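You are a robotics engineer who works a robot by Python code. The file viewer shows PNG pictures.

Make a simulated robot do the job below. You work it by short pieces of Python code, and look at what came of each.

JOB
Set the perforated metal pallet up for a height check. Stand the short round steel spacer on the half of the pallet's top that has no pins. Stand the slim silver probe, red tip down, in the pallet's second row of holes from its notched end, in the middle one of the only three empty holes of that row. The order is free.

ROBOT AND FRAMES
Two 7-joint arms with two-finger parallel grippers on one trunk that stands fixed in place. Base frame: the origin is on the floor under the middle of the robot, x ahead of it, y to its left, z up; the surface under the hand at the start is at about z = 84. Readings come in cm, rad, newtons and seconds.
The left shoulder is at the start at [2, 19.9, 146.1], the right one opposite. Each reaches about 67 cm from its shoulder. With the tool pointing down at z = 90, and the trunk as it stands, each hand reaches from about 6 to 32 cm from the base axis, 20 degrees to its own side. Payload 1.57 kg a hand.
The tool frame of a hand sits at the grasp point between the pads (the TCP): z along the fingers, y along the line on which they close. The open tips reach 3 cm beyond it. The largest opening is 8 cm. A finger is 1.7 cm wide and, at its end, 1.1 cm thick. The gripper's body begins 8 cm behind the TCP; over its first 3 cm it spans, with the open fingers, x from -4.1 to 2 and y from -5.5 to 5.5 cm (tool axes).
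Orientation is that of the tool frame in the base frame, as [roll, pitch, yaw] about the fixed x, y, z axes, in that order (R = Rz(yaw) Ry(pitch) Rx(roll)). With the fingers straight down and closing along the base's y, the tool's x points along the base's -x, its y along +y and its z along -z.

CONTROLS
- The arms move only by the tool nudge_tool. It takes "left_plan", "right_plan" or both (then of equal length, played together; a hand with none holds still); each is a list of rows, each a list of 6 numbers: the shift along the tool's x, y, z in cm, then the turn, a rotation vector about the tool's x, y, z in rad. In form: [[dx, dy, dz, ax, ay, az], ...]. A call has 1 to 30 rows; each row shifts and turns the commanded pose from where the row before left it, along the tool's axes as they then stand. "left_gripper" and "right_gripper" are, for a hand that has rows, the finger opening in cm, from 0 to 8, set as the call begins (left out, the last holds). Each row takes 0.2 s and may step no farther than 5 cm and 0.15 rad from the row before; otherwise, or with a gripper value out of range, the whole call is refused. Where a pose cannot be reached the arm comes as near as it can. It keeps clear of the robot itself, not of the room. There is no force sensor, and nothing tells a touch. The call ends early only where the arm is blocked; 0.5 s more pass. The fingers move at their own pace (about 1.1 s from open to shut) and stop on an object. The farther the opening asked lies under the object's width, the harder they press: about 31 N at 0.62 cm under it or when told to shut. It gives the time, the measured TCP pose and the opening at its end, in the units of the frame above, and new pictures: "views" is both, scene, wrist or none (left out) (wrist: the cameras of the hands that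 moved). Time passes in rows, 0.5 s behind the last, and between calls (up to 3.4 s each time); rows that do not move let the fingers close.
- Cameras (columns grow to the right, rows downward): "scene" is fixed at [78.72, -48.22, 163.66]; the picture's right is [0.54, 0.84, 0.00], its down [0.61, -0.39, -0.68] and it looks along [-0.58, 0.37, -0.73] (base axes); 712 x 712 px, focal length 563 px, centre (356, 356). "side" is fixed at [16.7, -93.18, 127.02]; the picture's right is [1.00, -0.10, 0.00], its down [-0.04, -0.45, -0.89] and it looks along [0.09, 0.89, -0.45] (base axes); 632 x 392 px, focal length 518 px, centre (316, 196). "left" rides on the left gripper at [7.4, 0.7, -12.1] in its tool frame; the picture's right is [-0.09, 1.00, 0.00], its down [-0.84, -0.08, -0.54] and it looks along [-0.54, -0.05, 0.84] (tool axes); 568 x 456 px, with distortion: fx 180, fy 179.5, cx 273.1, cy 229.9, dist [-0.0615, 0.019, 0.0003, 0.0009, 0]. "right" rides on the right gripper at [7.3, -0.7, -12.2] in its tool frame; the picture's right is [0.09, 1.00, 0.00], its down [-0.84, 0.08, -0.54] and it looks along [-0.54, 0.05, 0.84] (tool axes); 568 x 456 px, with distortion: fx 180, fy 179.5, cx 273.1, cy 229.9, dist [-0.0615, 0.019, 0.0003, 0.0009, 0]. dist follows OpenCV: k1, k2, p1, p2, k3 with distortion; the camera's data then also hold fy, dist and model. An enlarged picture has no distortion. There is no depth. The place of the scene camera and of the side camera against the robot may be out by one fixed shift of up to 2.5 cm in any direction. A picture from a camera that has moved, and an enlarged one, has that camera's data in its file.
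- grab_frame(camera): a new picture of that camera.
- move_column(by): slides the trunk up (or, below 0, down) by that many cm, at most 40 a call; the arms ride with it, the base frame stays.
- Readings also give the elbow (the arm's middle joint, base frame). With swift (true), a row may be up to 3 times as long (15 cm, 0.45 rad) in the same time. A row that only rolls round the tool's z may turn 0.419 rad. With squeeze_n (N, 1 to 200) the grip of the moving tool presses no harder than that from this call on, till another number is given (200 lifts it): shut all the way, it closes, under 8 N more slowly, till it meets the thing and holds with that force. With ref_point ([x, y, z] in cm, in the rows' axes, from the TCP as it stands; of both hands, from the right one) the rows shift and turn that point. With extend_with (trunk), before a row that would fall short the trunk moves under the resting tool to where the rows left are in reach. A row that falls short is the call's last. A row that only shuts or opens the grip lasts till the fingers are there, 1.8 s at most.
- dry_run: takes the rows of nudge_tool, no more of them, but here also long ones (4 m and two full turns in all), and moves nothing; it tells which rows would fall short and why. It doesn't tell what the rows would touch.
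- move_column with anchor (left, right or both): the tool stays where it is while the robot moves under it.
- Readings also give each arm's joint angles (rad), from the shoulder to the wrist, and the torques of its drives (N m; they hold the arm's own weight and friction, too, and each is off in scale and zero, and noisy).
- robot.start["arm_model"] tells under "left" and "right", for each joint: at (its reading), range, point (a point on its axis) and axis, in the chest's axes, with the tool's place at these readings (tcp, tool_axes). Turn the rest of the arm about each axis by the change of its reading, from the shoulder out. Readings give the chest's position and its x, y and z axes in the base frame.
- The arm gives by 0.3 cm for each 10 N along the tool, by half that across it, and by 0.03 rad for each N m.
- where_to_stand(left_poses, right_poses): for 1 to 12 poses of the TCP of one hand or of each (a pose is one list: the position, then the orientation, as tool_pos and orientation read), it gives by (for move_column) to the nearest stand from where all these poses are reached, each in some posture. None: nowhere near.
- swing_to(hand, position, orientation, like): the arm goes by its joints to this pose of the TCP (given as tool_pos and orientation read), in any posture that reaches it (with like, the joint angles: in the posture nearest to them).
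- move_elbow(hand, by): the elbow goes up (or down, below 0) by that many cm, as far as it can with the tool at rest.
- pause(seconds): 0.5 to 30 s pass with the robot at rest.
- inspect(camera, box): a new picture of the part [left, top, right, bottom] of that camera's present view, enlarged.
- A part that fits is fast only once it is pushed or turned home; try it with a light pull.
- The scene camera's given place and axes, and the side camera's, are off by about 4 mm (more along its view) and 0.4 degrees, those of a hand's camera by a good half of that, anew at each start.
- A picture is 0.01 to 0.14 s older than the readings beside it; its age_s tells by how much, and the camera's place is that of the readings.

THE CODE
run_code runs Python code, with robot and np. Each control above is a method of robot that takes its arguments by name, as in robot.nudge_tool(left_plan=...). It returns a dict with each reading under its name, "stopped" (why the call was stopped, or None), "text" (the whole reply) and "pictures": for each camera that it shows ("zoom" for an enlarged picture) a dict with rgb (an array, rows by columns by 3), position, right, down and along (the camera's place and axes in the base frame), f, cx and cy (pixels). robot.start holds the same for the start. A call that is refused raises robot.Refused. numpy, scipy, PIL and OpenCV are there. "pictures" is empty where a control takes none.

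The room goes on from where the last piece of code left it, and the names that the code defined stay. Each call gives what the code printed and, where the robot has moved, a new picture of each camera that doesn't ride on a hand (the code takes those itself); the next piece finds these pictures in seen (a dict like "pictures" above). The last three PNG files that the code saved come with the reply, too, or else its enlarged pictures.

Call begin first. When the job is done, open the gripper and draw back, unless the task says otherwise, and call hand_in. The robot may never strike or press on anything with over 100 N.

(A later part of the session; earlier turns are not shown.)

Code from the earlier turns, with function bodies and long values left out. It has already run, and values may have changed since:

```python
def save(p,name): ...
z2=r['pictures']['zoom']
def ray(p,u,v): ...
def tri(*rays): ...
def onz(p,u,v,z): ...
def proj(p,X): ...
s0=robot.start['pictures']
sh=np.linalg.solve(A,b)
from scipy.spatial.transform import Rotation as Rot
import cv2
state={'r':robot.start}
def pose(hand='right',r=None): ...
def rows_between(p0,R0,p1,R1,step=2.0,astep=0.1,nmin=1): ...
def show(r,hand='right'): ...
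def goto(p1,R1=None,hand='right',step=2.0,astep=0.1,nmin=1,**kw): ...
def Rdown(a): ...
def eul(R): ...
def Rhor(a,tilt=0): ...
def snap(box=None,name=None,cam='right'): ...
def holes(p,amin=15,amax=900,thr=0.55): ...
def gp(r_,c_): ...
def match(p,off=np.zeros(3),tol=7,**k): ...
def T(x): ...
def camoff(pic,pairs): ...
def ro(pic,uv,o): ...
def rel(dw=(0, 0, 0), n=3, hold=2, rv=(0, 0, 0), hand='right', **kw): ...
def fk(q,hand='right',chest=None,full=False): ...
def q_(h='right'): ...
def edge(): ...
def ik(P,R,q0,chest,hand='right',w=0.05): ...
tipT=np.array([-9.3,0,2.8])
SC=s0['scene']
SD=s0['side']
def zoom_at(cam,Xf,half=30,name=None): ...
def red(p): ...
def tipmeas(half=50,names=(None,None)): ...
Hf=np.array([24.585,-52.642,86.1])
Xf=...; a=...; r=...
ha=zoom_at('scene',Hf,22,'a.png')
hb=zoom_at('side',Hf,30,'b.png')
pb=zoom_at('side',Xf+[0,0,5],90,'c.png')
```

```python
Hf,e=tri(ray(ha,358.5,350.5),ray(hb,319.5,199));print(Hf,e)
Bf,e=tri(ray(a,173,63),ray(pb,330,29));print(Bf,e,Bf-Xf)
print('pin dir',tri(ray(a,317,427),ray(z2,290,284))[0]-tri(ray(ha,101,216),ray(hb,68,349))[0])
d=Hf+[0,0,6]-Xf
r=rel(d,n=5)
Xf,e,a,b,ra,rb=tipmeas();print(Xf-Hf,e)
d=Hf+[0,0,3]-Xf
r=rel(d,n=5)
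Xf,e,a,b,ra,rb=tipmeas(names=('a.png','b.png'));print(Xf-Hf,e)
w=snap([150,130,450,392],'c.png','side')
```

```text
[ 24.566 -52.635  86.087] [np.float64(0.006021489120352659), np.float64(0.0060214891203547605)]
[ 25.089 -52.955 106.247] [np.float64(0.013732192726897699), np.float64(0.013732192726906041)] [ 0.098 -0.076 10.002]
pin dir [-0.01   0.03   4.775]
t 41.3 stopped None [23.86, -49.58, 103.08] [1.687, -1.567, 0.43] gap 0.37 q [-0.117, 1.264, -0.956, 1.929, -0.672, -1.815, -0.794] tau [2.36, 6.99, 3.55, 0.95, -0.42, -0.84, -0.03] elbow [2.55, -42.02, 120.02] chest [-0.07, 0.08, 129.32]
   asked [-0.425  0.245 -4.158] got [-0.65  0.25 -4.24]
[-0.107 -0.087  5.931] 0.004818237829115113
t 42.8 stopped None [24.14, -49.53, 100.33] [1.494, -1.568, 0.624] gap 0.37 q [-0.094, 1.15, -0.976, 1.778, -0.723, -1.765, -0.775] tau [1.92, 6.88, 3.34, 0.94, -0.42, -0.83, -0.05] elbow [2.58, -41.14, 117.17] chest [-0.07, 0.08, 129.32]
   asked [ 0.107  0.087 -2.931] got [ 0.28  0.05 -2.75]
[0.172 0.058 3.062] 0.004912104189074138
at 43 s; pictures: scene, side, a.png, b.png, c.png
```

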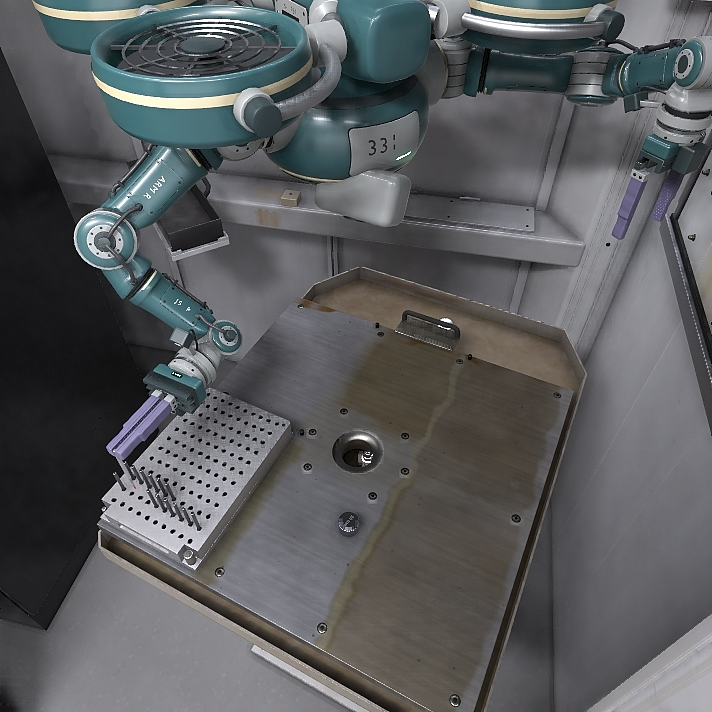

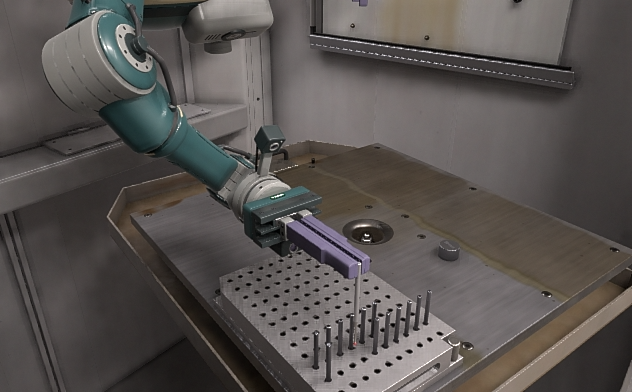

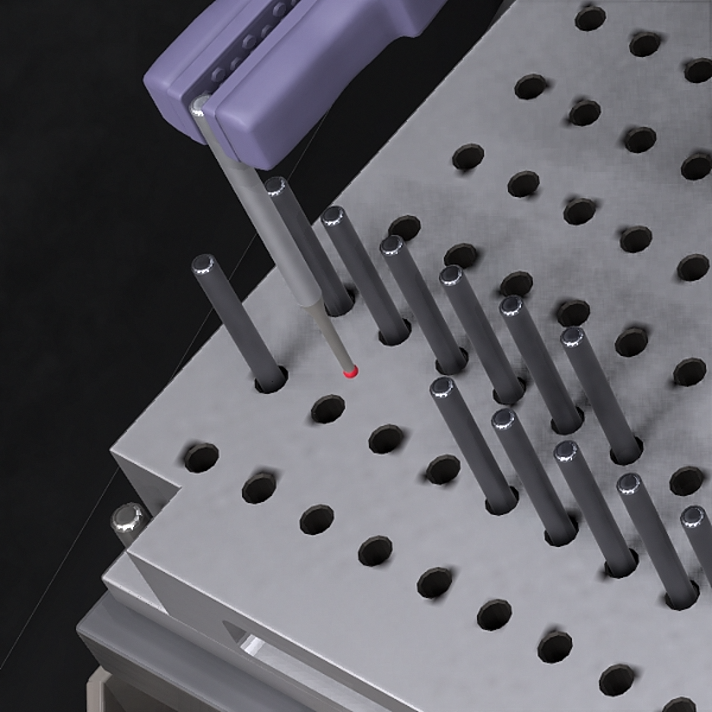

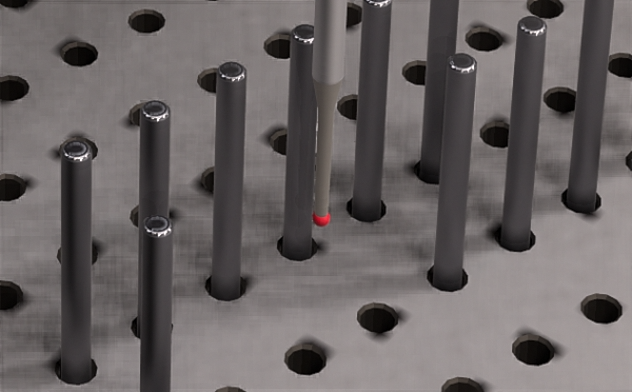

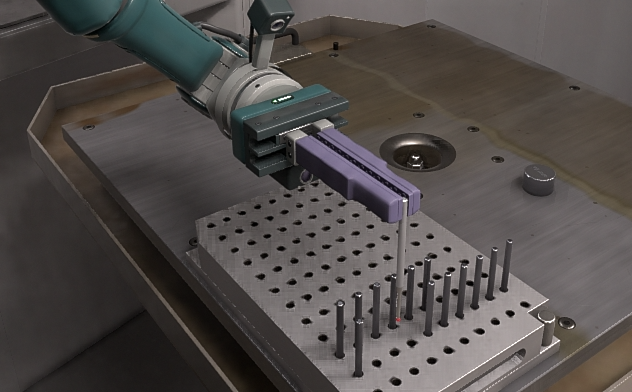

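```python
for h in (2.0,1.2,0.7,0.4):
    d=Hf+[0,0,h]-Xf; d[:2]*=0.45
    r=rel(d,n=3)
    Xf,e,a,b,ra,rb=tipmeas(half=35,names=('a.png','b.png'));print('ERR',Xf-Hf,e)
```

```text
t 43.9 stopped None [24.04, -49.63, 99.23] [1.718, -1.568, 0.395] gap 0.37 q [-0.093, 1.114, -0.983, 1.719, -0.738, -1.744, -0.752] tau [2.27, 5.76, 2.9, 0.54, -0.53, -0.87, -0.02] elbow [2.23, -40.51, 116.31] chest [-0.07, 0.08, 129.32]
   asked [-0.077 -0.026 -1.062] got [-0.1 -0.1 -1.1]
ERR [-0.018 -0.025  1.895] 0.006223232509881557
t 45.0 stopped None [23.98, -49.47, 98.6] [1.626, -1.566, 0.492] gap 0.37 q [-0.086, 1.087, -0.988, 1.682, -0.749, -1.733, -0.745] tau [1.99, 6.77, 3.33, 0.93, -0.45, -0.91, -0.03] elbow [2.43, -40.15, 116.12] chest [-0.07, 0.08, 129.32]
   asked [ 0.008  0.011 -0.695] got [-0.06  0.16 -0.63]
ERR [0.01  0.069 1.243] 0.00750783906691935
t 46.1 stopped None [23.94, -49.62, 97.81] [1.601, -1.568, 0.514] gap 0.37 q [-0.08, 1.063, -0.993, 1.644, -0.759, -1.719, -0.735] tau [2.22, 6.56, 3.25, 0.88, -0.45, -0.97, -0.04] elbow [2.27, -39.88, 115.46] chest [-0.07, 0.08, 129.32]
   asked [-0.004 -0.031 -0.543] got [-0.04 -0.15 -0.79]
ERR [-0.002  0.031  0.557] 0.0021694941015312106
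t 47.2 stopped None [23.98, -49.47, 97.69] [1.633, -1.569, 0.481] gap 0.37 q [-0.08, 1.059, -0.993, 1.639, -0.759, -1.719, -0.733] tau [2.03, 6.56, 3.17, 0.61, -0.49, -0.92, -0.05] elbow [2.12, -39.96, 115.5] chest [-0.07, 0.08, 129.32]
   asked [ 0.001 -0.014 -0.157] got [ 0.04  0.15 -0.12]
ERR [0.001 0.052 0.444] 0.0009944706782472018
at 47 s; pictures: scene, side, a.png, b.png
```

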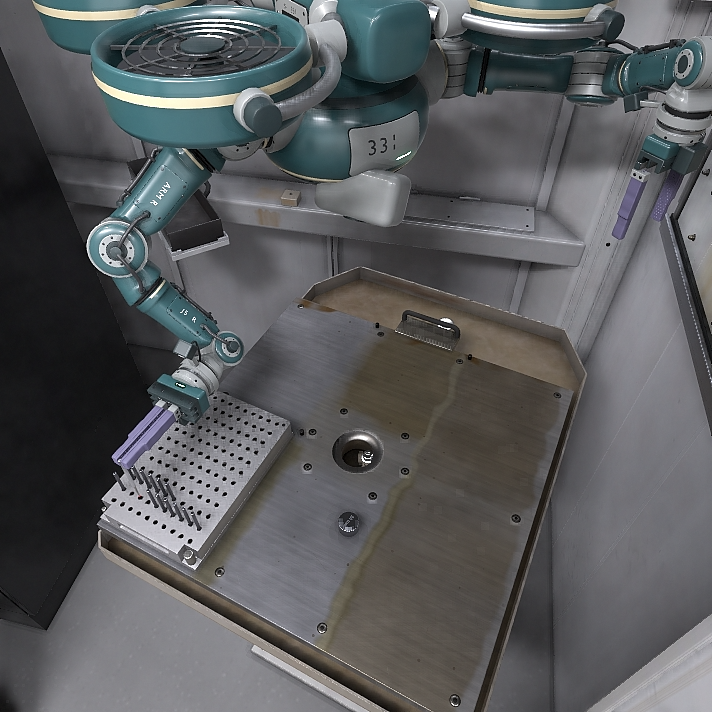

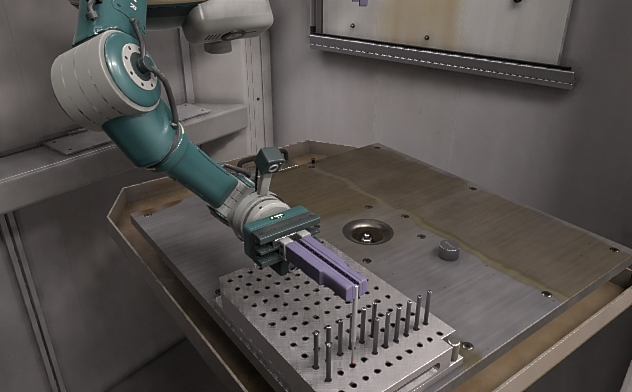

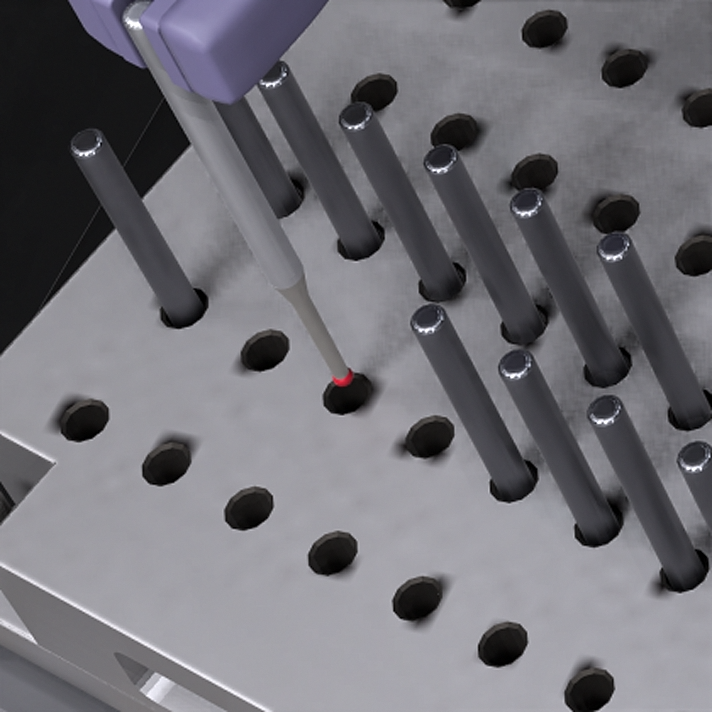

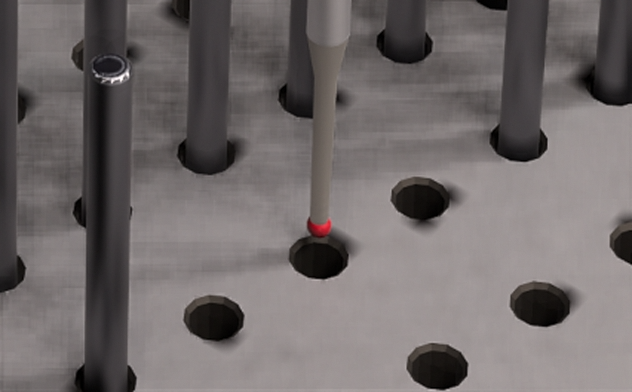

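```python
r=rel([0,-0.03,-1.3],n=5)
a=zoom_at('scene',Hf+[0,0,4],40,'a.png');b=zoom_at('side',Hf+[0,0,4],85,'b.png')
print(fk(q_())[0])
```

```text
t 48.7 stopped None [24.02, -49.61, 96.39] [1.428, -1.568, 0.691] gap 0.37 q [-0.066, 1.009, -1.002, 1.553, -0.778, -1.688, -0.709] tau [1.85, 5.67, 2.82, 0.37, -0.51, -0.94, 0.02] elbow [2.46, -38.97, 114.3] chest [-0.07, 0.08, 129.32]
   asked [ 0.   -0.03 -1.3 ] got [ 0.04 -0.14 -1.3 ]
[ 23.966 -49.504  96.6  ]
at 49 s; pictures: scene, side, a.png, b.png
```

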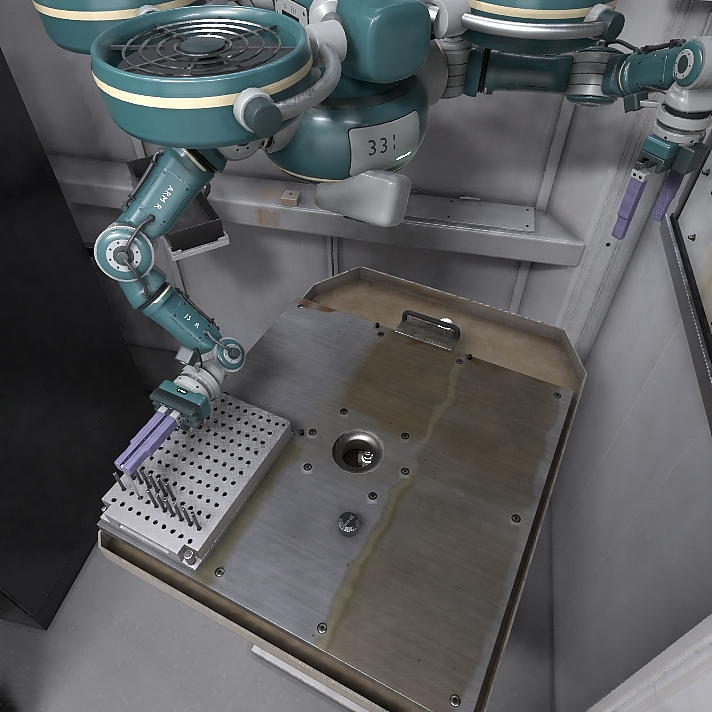

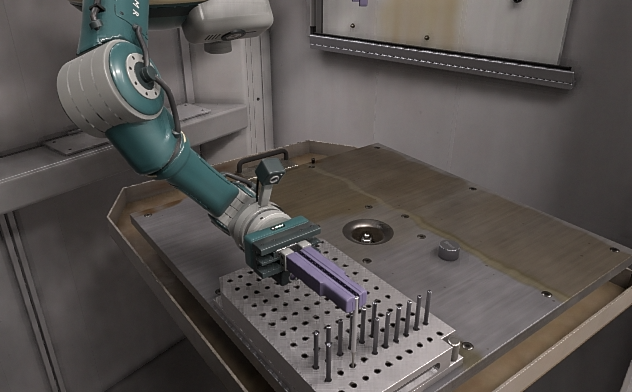

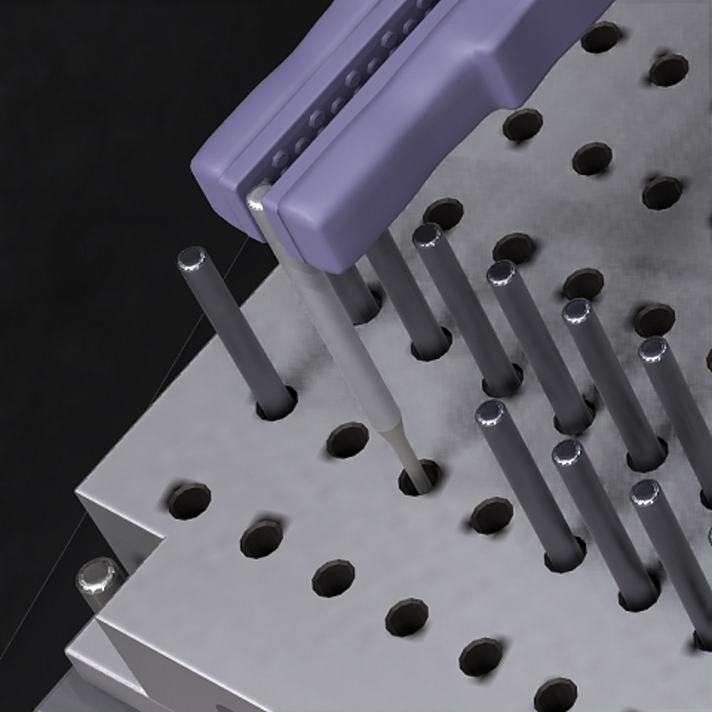

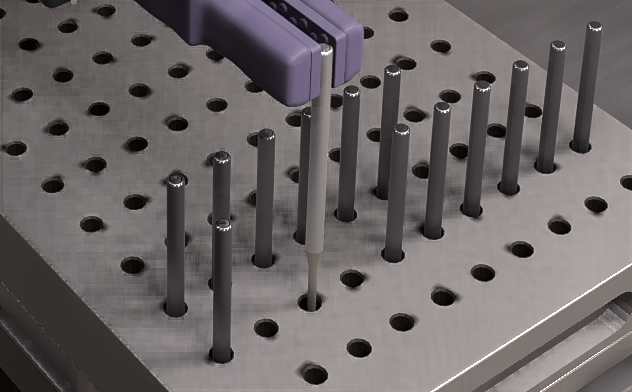

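```python
print(tri(ray(a,259,194),ray(b,326,49))[0]-Hf)
tau0=np.array(state['r']['right_joint torques'])
for i in range(3):
    r=rel([0,0,-0.5],n=3)
    tau=np.array(r['right_joint torques']);print('   fk',fk(q_())[0],'dtau',tau-tau0)
    if abs(tau[5]-tau0[5])>0.45 or abs(tau[4]-tau0[4])>0.4: break
a=zoom_at('scene',Hf+[0,0,4],40,'a.png');b=zoom_at('side',Hf+[0,0,4],85,'b.png')
```

```text
[ 0.115 -0.04   9.114]
t 49.8 stopped None [23.86, -49.73, 95.82] [1.556, -1.567, 0.563] gap 0.37 q [-0.065, 0.99, -1.005, 1.518, -0.785, -1.677, -0.695] tau [2.3, 6.52, 3.1, 0.85, -0.42, -0.91, -0.07] elbow [2.25, -38.56, 114.21] chest [-0.07, 0.08, 129.32]
   asked [ 0.   0.  -0.5] got [-0.16 -0.12 -0.57]
   fk [ 23.815 -49.583  96.027] dtau [ 0.45  0.85  0.28  0.48  0.09  0.03 -0.09]
t 50.9 stopped None [24.05, -49.76, 95.45] [1.493, -1.569, 0.623] gap 0.37 q [-0.059, 0.972, -1.009, 1.489, -0.792, -1.667, -0.686] tau [2.16, 5.96, 3.04, 0.78, -0.41, -0.95, -0.03] elbow [2.65, -38.31, 113.88] chest [-0.07, 0.08, 129.32]
   asked [ 0.   0.  -0.5] got [ 0.19 -0.03 -0.37]
   fk [ 23.864 -49.53   95.573] dtau [ 0.31  0.29  0.22  0.41  0.1  -0.01 -0.05]
t 52.0 stopped None [24.05, -49.62, 95.14] [0.33, -1.561, 1.786] gap 0.37 q [-0.051, 0.951, -1.011, 1.454, -0.805, -1.662, -0.677] tau [1.11, 3.81, 1.4, 0.59, 0.27, 0.91, -0.03] elbow [2.6, -38.25, 113.44] chest [-0.06, 0.04, 129.32]
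   asked [ 0.   0.  -0.5] got [ 0.    0.14 -0.31]
   fk [ 23.976 -49.563  95.294] dtau [-0.74 -1.86 -1.42  0.22  0.78  1.85 -0.05]
at 52 s; pictures: scene, side, a.png, b.png
```

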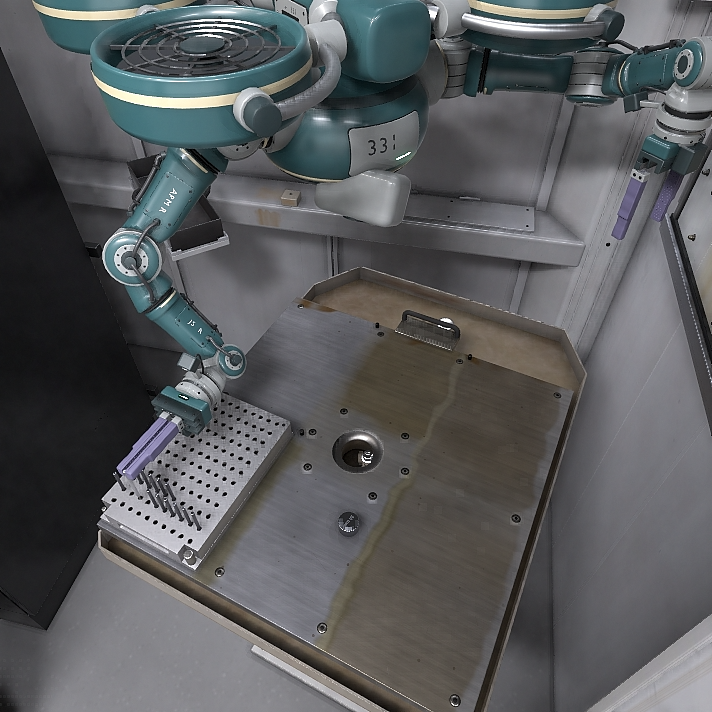

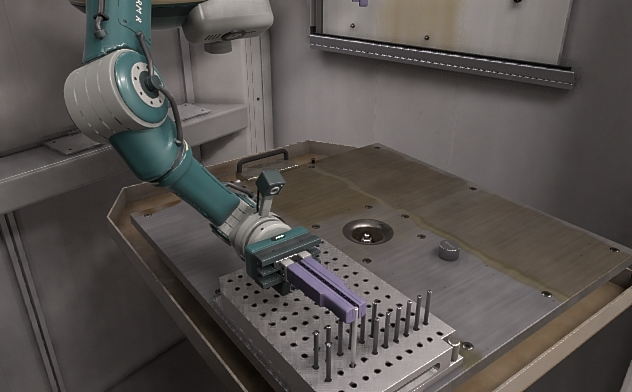

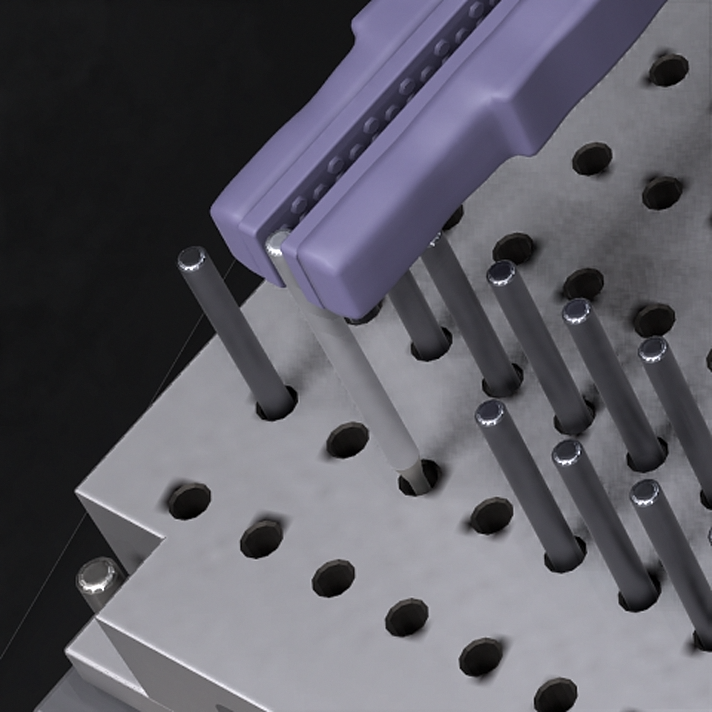

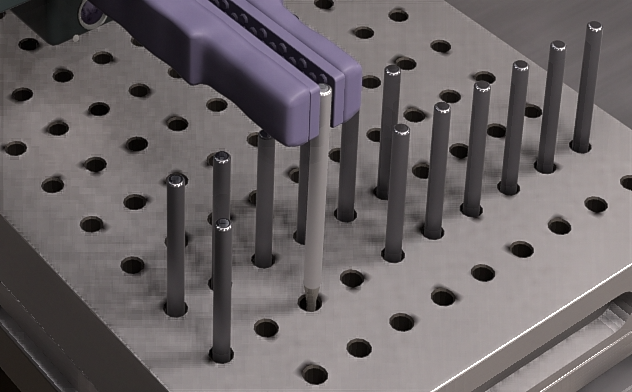

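```python
print('top',tri(ray(a,278,240),ray(b,325,89))[0]-Hf)
r=rel([0,0,0.2],n=2);print(np.array(r['right_joint torques'])-tau0)
r=robot.nudge_tool(right_plan=[[0.]*6]*5,right_gripper=0.9);state['r']=r;show(r)
a=zoom_at('scene',Hf+[0,0,4],40,'a.png');b=zoom_at('side',Hf+[0,0,4],85,'b.png')
```

```text
top [ 0.12  -0.124  7.84 ]
t 52.9 stopped None [24.08, -49.66, 95.16] [0.697, -1.565, 1.419] gap 0.37 q [-0.052, 0.956, -1.009, 1.463, -0.799, -1.658, -0.681] tau [1.89, 4.92, 2.2, 0.85, -0.19, -0.19, -0.01] elbow [2.54, -38.09, 113.49] chest [-0.06, 0.06, 129.31]
   asked [0.  0.  0.2] got [ 0.03 -0.04  0.02]
[ 0.04 -0.75 -0.62  0.48  0.32  0.75 -0.03]
t 54.3 stopped None [23.96, -49.69, 95.05] [0.72, -1.565, 1.395] gap 0.9 q [-0.054, 0.955, -1.011, 1.459, -0.799, -1.66, -0.677] tau [2.17, 5.94, 2.79, 0.64, -0.44, -0.93, -0.03] elbow [2.72, -38.18, 113.47] chest [-0.07, 0.08, 129.32]
at 54 s; pictures: scene, side, a.png, b.png
```

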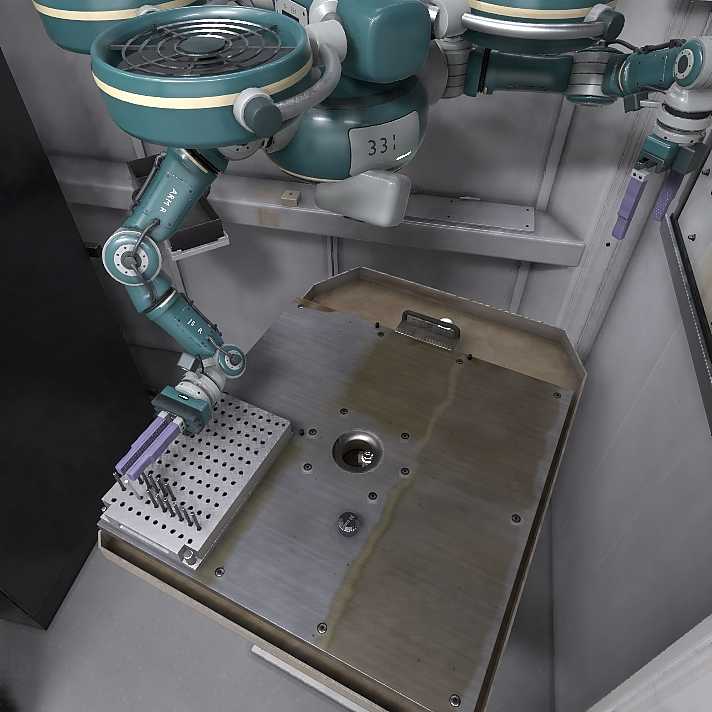

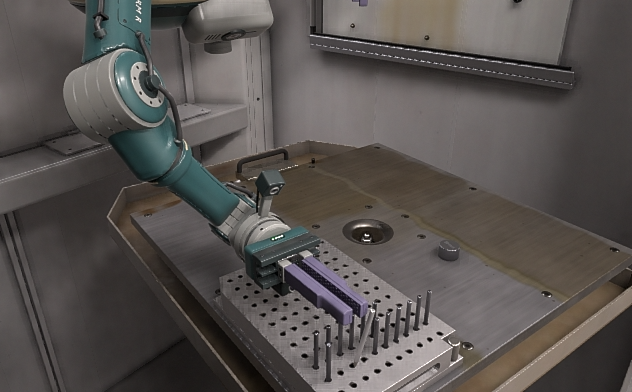

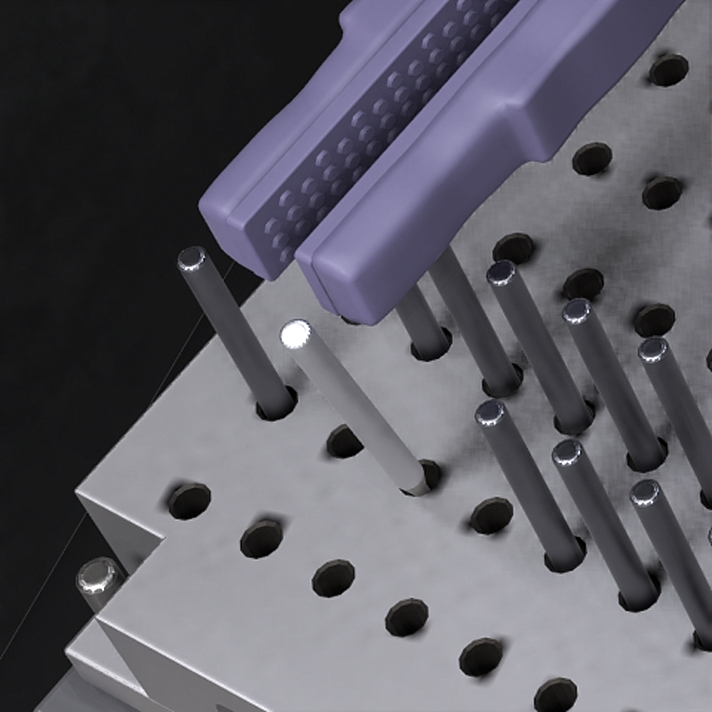

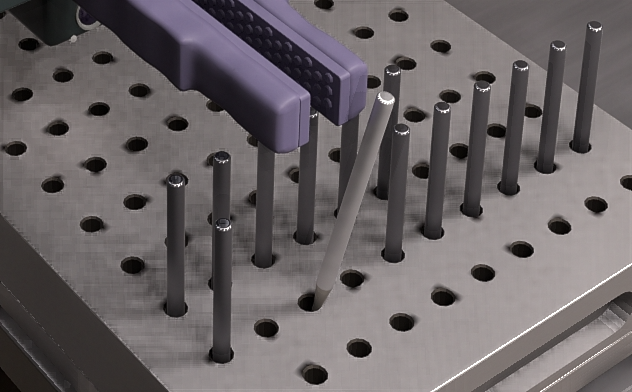

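```python
top=tri(ray(a,295,333),ray(b,386,97));print(top[0]-Hf,top[1])
r=rel([-0.5,0.85,3],n=4,hold=0)
r=rel([-1,1.7,5],n=4)
a=zoom_at('scene',Hf+[0.6,-0.6,4],32,'a.png');b=zoom_at('side',Hf+[0.6,-0.6,4],70,'b.png')
hb2=zoom_at('side',Hf+[0,0,0.5],25,'c.png')
```

```text
[ 1.764 -0.41   7.642] [np.float64(0.0018130119940719313), np.float64(0.0018130119940721755)]
t 55.6 stopped None [23.45, -48.83, 98.12] [1.579, -1.568, 0.541] gap 0.9 q [-0.101, 1.065, -0.988, 1.684, -0.77, -1.754, -0.749] tau [1.65, 6.26, 3.11, 1.0, -0.46, -0.97, -0.04] elbow [2.09, -39.94, 115.6] chest [-0.07, 0.08, 129.32]
   asked [-0.5   0.85  3.  ] got [-0.51  0.86  3.07]
t 56.8 stopped None [22.54, -46.96, 103.14] [1.571, -1.569, 0.547] gap 0.9 q [-0.157, 1.215, -0.962, 2.007, -0.74, -1.916, -0.85] tau [2.24, 5.46, 2.73, 0.88, -0.53, -0.75, 0.01] elbow [1.84, -41.5, 118.6] chest [-0.07, 0.08, 129.32]
   asked [-1.   1.7  5. ] got [-0.91  1.87  5.02]
at 57 s; pictures: scene, side, a.png, b.png, c.png
```

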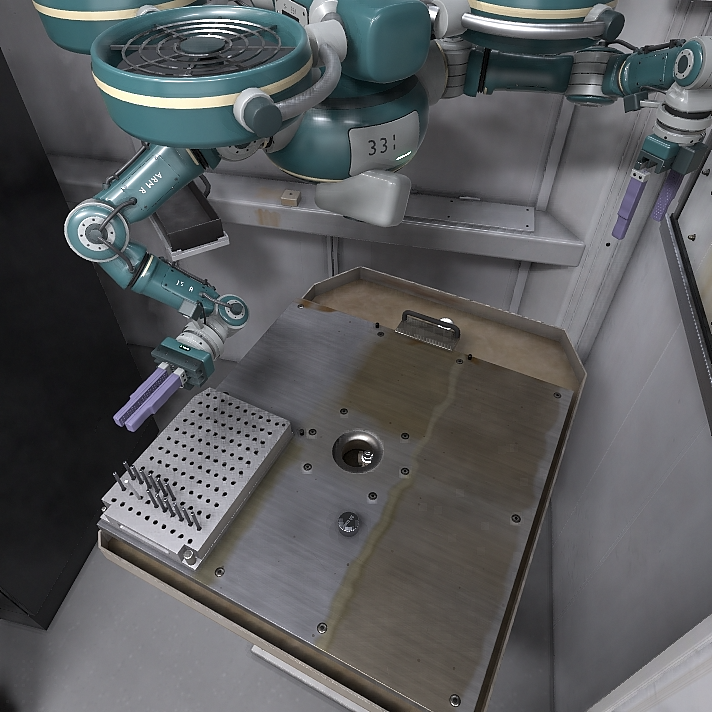

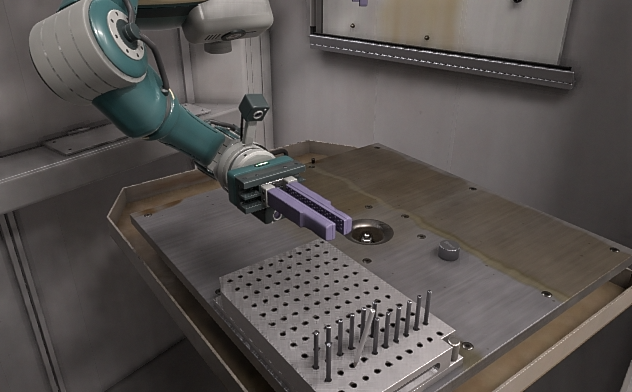

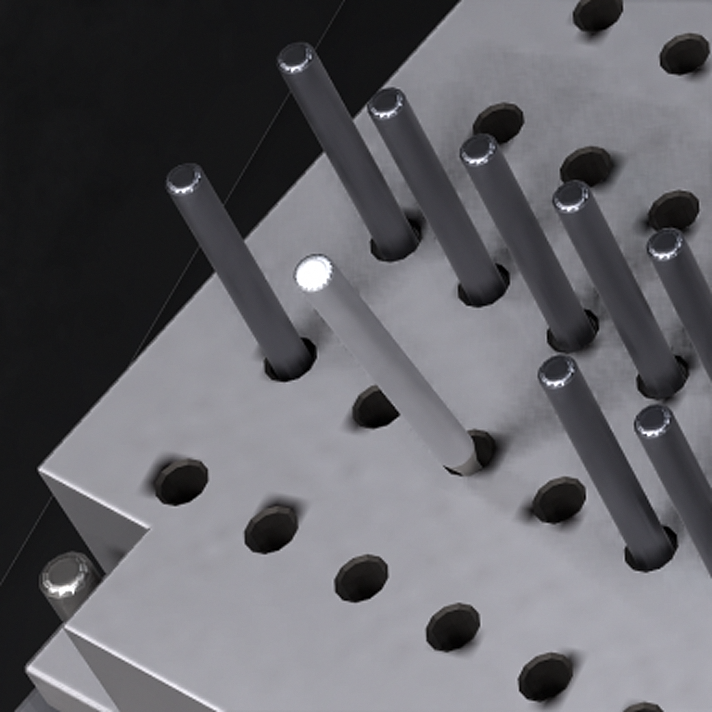

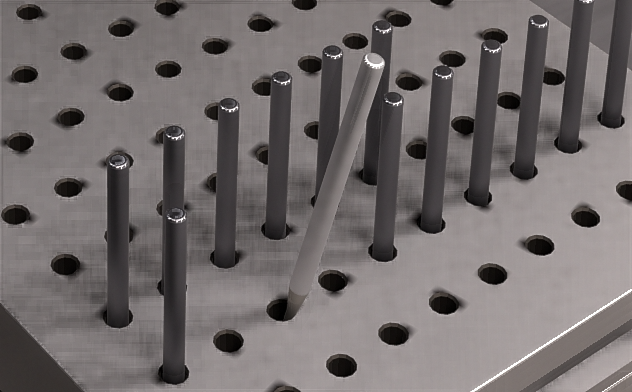

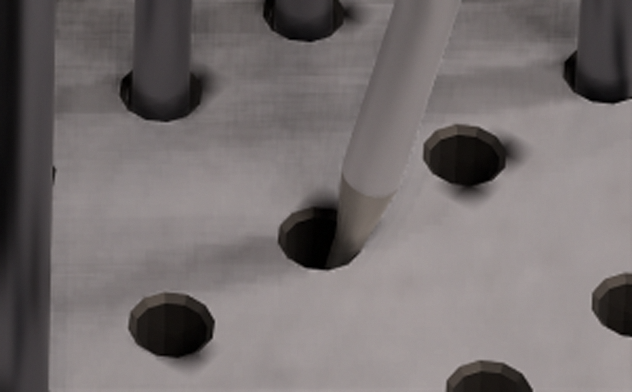

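```python
shl=np.array([1.05,0.15,1.95])
b4=zoom_at('side',np.array([44.05,-27.34,83.5]),25,'a.png')
S=np.array([44.05,-27.34,84.1])+shl
ch=state['r']['chest position']
def Rtilt(h,t): return Rdown(h)@Rot.from_euler('y',-t).as_matrix()
print(Rtilt(0,0.35))
for t in (0,10,15,20,25):
    Rs=Rtilt(np.radians(-10),np.radians(t))
    for P in (S+[0,0,-1.4]-3*Rs[:,2],S+[0,0,8]-3*Rs[:,2],np.array([19.5,-35,88.5])-3*Rs[:,2]):
        q,e=ik(P,Rs,np.array([0.3,1,-0.5,1.2,0.8,-1.2,0.5]),ch);print(t,P,q,round(e,2))
```

```text
[[-0.939  0.     0.343]
 [ 0.     1.     0.   ]
 [-0.343  0.    -0.939]]
0 [ 45.1  -27.19  87.65] [ 1.026  0.22  -0.656  0.228  0.707 -1.155  0.093] 1.56
0 [ 45.1  -27.19  97.05] [ 1.067  0.371 -0.677  0.659  0.755 -1.566  0.245] 0.0
0 [ 19.5 -35.   91.5] [-0.02   1.495 -0.706  2.035  1.117 -0.978  0.806] 0.0
10 [ 44.587 -27.1    87.604] [ 0.807  0.381 -0.688  0.726  0.685 -1.184  0.307] 0.0
10 [ 44.587 -27.1    97.004] [ 0.845  0.545 -0.663  1.166  0.752 -1.537  0.456] 0.0
10 [ 18.987 -34.91   91.454] [-0.72   0.872  0.282  2.169  0.755 -1.296  0.479] 0.0
15 [ 44.335 -27.055  87.548] [ 0.694  0.458 -0.689  0.952  0.64  -1.155  0.419] 0.0
15 [ 44.335 -27.055  96.948] [ 0.757  0.601 -0.65   1.327  0.717 -1.49   0.529] 0.0
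15 [ 18.735 -34.865  91.398] [-0.801  0.778  0.336  2.214  0.669 -1.215  0.437] 0.0
20 [ 44.09  -27.012  87.469] [ 0.6    0.509 -0.681  1.107  0.573 -1.103  0.508] 0.0
20 [ 44.09  -27.012  96.869] [ 0.672  0.646 -0.634  1.46   0.664 -1.433  0.594] 0.0
20 [ 18.49  -34.822  91.319] [-0.875  0.698  0.366  2.243  0.592 -1.106  0.404] 0.0
25 [ 43.851 -26.97   87.369] [ 0.513  0.541 -0.666  1.22   0.487 -1.041  0.587] 0.0
25 [ 43.851 -26.97   96.769] [ 0.587  0.681 -0.616  1.57   0.595 -1.37   0.653] 0.0
25 [ 18.251 -34.78   91.219] [-0.941  0.627  0.378  2.255  0.522 -0.976  0.378] 0.0
at 57 s; pictures: a.png
```

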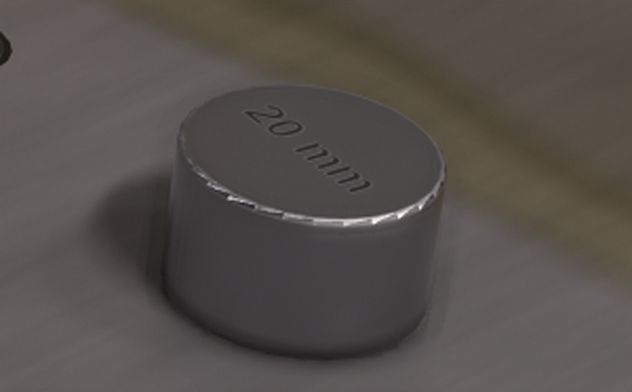

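```python
Rs=Rtilt(np.radians(-10),np.radians(15))
Ppre=S+[0,0,9]-3*Rs[:,2]
qm,e=ik(np.array([33,-43,106.]),Rot.from_matrix(pose()[1]).__mul__(Rot.from_rotvec(0.4*Rot.from_matrix(pose()[1].T@Rs).as_rotvec())).as_matrix(),q_(),ch);print(qm,e)
qe,e=ik(Ppre,Rs,np.array([0.757,0.601,-0.65,1.327,0.717,-1.49,0.529]),ch);print(qe,e)
def jrows(qs,qe,n):
    path=[fk(qs+(qe-qs)*s,'right',ch) for s in np.linspace(0,1,n+1)]
    rows=[[float(x) for x in np.r_[R0.T@(p1-p0),Rot.from_matrix(R0.T@R1).as_rotvec()]] for (p0,R0),(p1,R1) in zip(path[:-1],path[1:])]
    print('max',np.linalg.norm(np.array(rows)[:,:3],axis=1).max(),np.linalg.norm(np.array(rows)[:,3:],axis=1).max())
    for p_,R_ in path[::3]: print(p_,'ftip',p_+R_@[0,0,3],'z',R_[:,2])
    return rows
rows=jrows(q_(),qe,27)
print(robot.dry_run(right_plan=rows)['text'])
```

```text
[ 0.301  0.467 -0.191  1.828 -0.584 -1.957 -1.166] 0.0004115428870739978
[ 0.77   0.61  -0.644  1.351  0.726 -1.522  0.536] 8.296173959975468e-06
max 2.2443774626597155 0.10383817069164872
[ 22.469 -46.884 103.332] ftip [ 24.027 -49.448 103.332] z [ 0.519 -0.855 -0.   ]
[ 23.818 -47.76  101.388] ftip [ 25.067 -50.473 101.11 ] z [ 0.416 -0.904 -0.093]
[ 25.319 -47.981  99.421] ftip [ 26.277 -50.754  98.794] z [ 0.319 -0.924 -0.209]
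[ 27.074 -47.429  97.517] ftip [ 27.784 -50.155  96.483] z [ 0.237 -0.908 -0.345]
[ 29.174 -46.024  95.821] ftip [ 29.701 -48.584  94.349] z [ 0.176 -0.853 -0.491]
[ 31.667 -43.733  94.534] ftip [ 32.092 -46.006  92.623] z [ 0.142 -0.758 -0.637]
[ 34.546 -40.579  93.885] ftip [ 34.956 -42.449  91.575] z [ 0.136 -0.623 -0.77 ]
[ 37.73  -36.647  94.111] ftip [ 38.204 -38.01   91.481] z [ 0.158 -0.454 -0.877]
[ 41.064 -32.076  95.417] ftip [ 41.666 -32.851  92.582] z [ 0.2   -0.258 -0.945]
[ 44.335 -27.055  97.948] ftip [ 45.1  -27.19  95.05] z [ 0.255 -0.045 -0.966]
every row is in reach
at 57 s; pictures: scene, side
```

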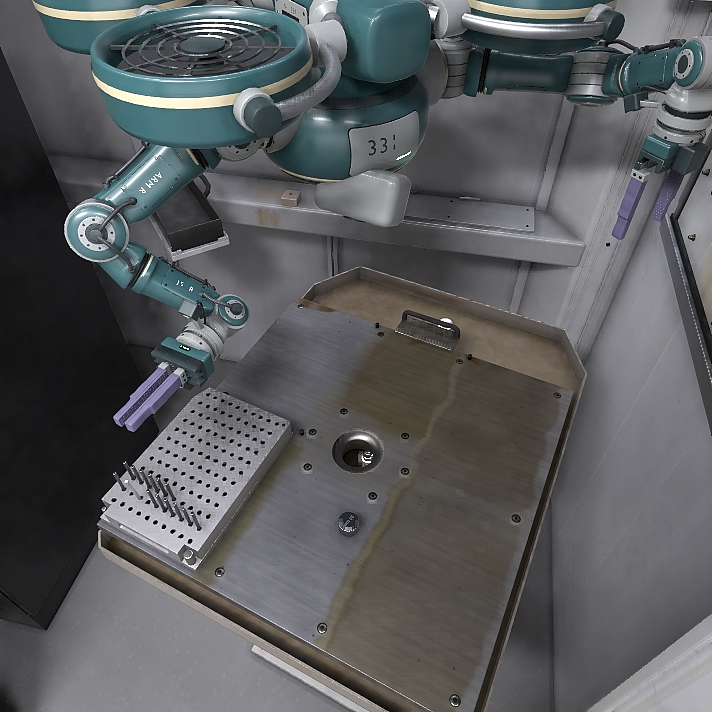

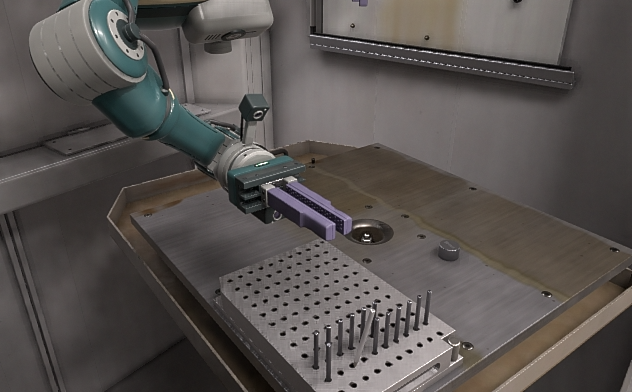

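```python
qs=q_()
path=[fk(qs+(qe-qs)*s,'right',ch) for s in np.linspace(0,1,29)]
zs=np.linspace(path[0][0][2],103.0,29)
path=[(np.r_[p_[:2],z_],R_) for (p_,R_),z_ in zip(path,zs)]
rows=[[float(x) for x in np.r_[R0.T@(p1-p0),Rot.from_matrix(R0.T@R1).as_rotvec()]] for (p0,R0),(p1,R1) in zip(path[:-1],path[1:])]
d=robot.dry_run(right_plan=rows);print(d['text'])
if 'every row is in reach' in d['text']:
    r=robot.nudge_tool(right_plan=rows+[[0.]*6]*2);state['r']=r;show(r)
    r=goto(S+[0,0,4]-3*Rs[:,2],Rs,step=1.5,right_gripper=6.0)
    r=robot.pause(seconds=0.5);state['r']=r;show(r)
    w1=snap([200,130,360,260],'a.png')
    w2=zoom_at('scene',S-shl+[0,0,2],45,'b.png');w3=zoom_at('side',S-shl+[0,0,2],70,'c.png')
```

```text
every row is in reach
t 62.9 stopped None [44.31, -27.28, 103.0] [3.139, 0.261, 2.967] gap 0.9 q [0.712, 0.206, 0.019, 1.44, 0.141, -1.899, 0.106] tau [6.8, 1.31, 1.01, 3.12, -0.08, 0.24, -0.04] elbow [19.36, -24.91, 112.89] chest [-0.07, 0.08, 129.32]
t 64.8 stopped None [44.53, -27.06, 92.9] [-3.14, 0.263, 2.966] gap 5.99 q [0.583, 0.178, 0.007, 1.199, 0.12, -1.525, 0.099] tau [6.36, 1.17, 1.03, 3.27, -0.1, 0.21, 0.02] elbow [17.1, -24.37, 110.91] chest [-0.07, 0.08, 129.32]
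t 65.3 stopped None [44.5, -27.02, 92.89] [-3.14, 0.263, 2.966] gap 5.99 q [0.581, 0.178, 0.007, 1.201, 0.12, -1.525, 0.101] tau [6.96, 1.22, 1.12, 3.23, -0.06, 0.3, -0.01] elbow [16.86, -23.97, 110.51] chest [-0.07, 0.08, 129.32]
at 65 s; pictures: scene, side, a.png, b.png, c.png
```

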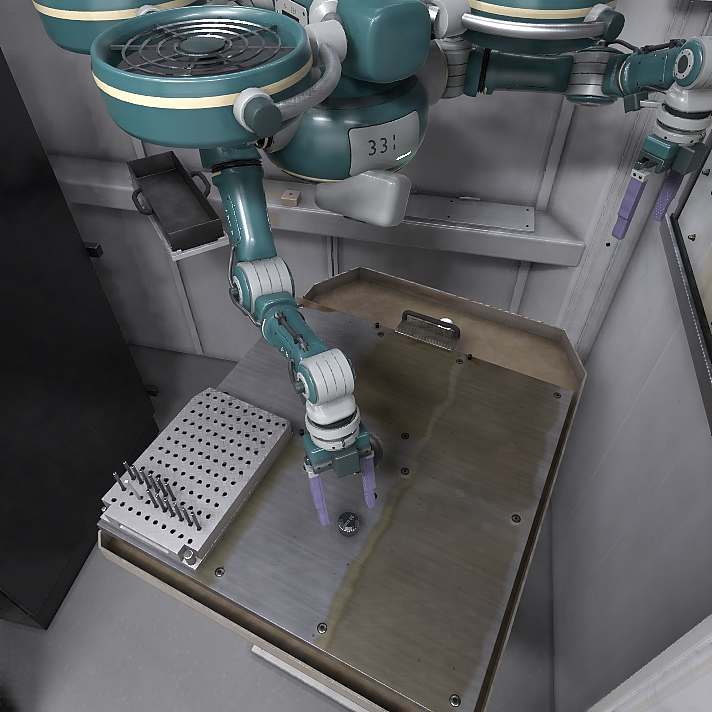

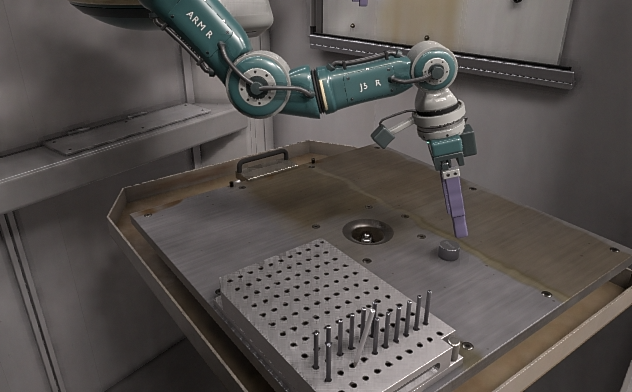

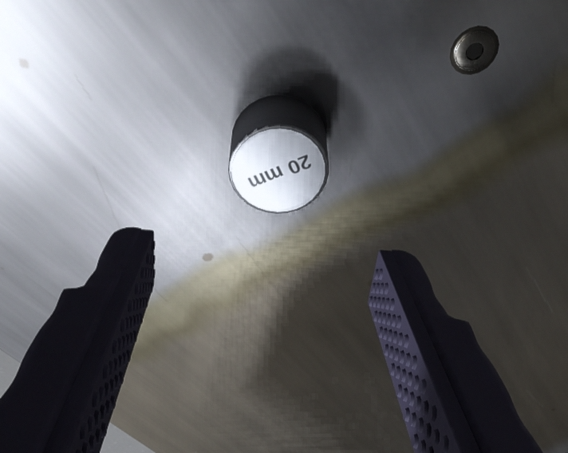

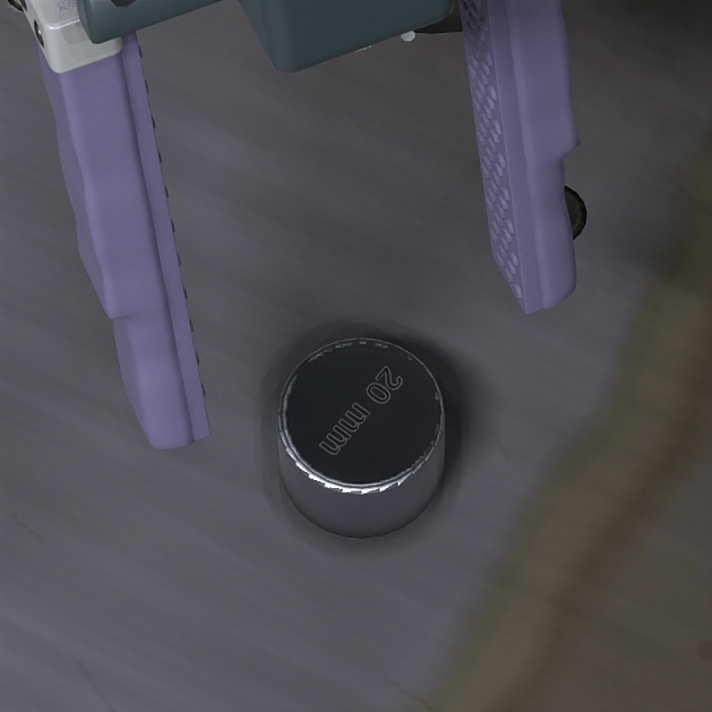

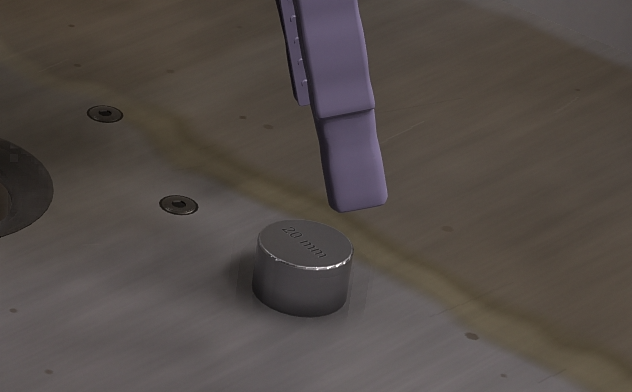

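```python
p,R=pose()
o1,e=camoff(w1,[((153,230),(.85,-3,3)),((381,251),(.85,3,3))]);print(o1,e)
o2,e=camoff(w2,[((210,436),(-.85,-3,3)),((527,313),(-.85,3,3))]);print(o2,e)
o3,e=camoff(w3,[((361,209),(0,-3.95,3))]);print(o3,e)
S2,e=tri(ro(w1,(279,170),o1),ro(w2,(362,413),o2),ro(w3,(306,243),o3));print(S2,e,S)
print(onz(w1,279,170,86.0)+o1)
```

```text
[ 0.137 -0.063  0.101] [array([ 0.148, -0.021,  0.114]), array([ 0.127, -0.104,  0.087])]
[-0.121  1.03   0.328] [array([-0.126,  1.112,  0.31 ]), array([-0.115,  0.948,  0.345])]
[0.773 0.739 1.713] [array([0.773, 0.739, 1.713])]
[ 44.739 -26.72   85.963] [np.float64(0.048531273850442244), np.float64(0.050153330396411046), np.float64(0.047285643250592466)] [ 45.1  -27.19  86.05]
[ 44.62  -26.753  86.101]
at 65 s; pictures: none, as the robot has not moved
```

```python
Pg=np.array([44.72,-26.73,85.2])-2.38*Rs[:,2]
r=goto(Pg+[0,0,2.5],Rs,step=1.0,right_gripper=5.5)
r=rel(Pg-pose()[0],n=4)
print(Pg)
w1=snap([200,150,360,280],'a.png')
w2=zoom_at('scene',S-shl+[0,0,1],45,'b.png');w3=zoom_at('side',S-shl+[0,0,0],50,'c.png')
```

```text
t 66.4 stopped None [44.11, -26.49, 89.79] [3.141, 0.263, 2.966] gap 5.52 q [0.552, 0.159, -0.003, 1.122, 0.108, -1.417, 0.108] tau [6.72, 1.01, 0.97, 3.49, -0.08, 0.29, -0.03] elbow [16.62, -23.81, 110.44] chest [-0.07, 0.08, 129.32]
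t 67.7 stopped None [44.11, -26.72, 87.74] [3.141, 0.263, 2.966] gap 5.52 q [0.56, 0.159, -0.003, 1.011, 0.11, -1.312, 0.096] tau [6.51, 0.87, 1.07, 3.26, -0.12, 0.2, 0.02] elbow [16.77, -23.84, 110.41] chest [-0.07, 0.08, 129.32]
   asked [ 0.003 -0.133 -2.291] got [ 0.   -0.23 -2.05]
[ 44.113 -26.623  87.499]
at 68 s; pictures: scene, side, a.png, b.png, c.png
```

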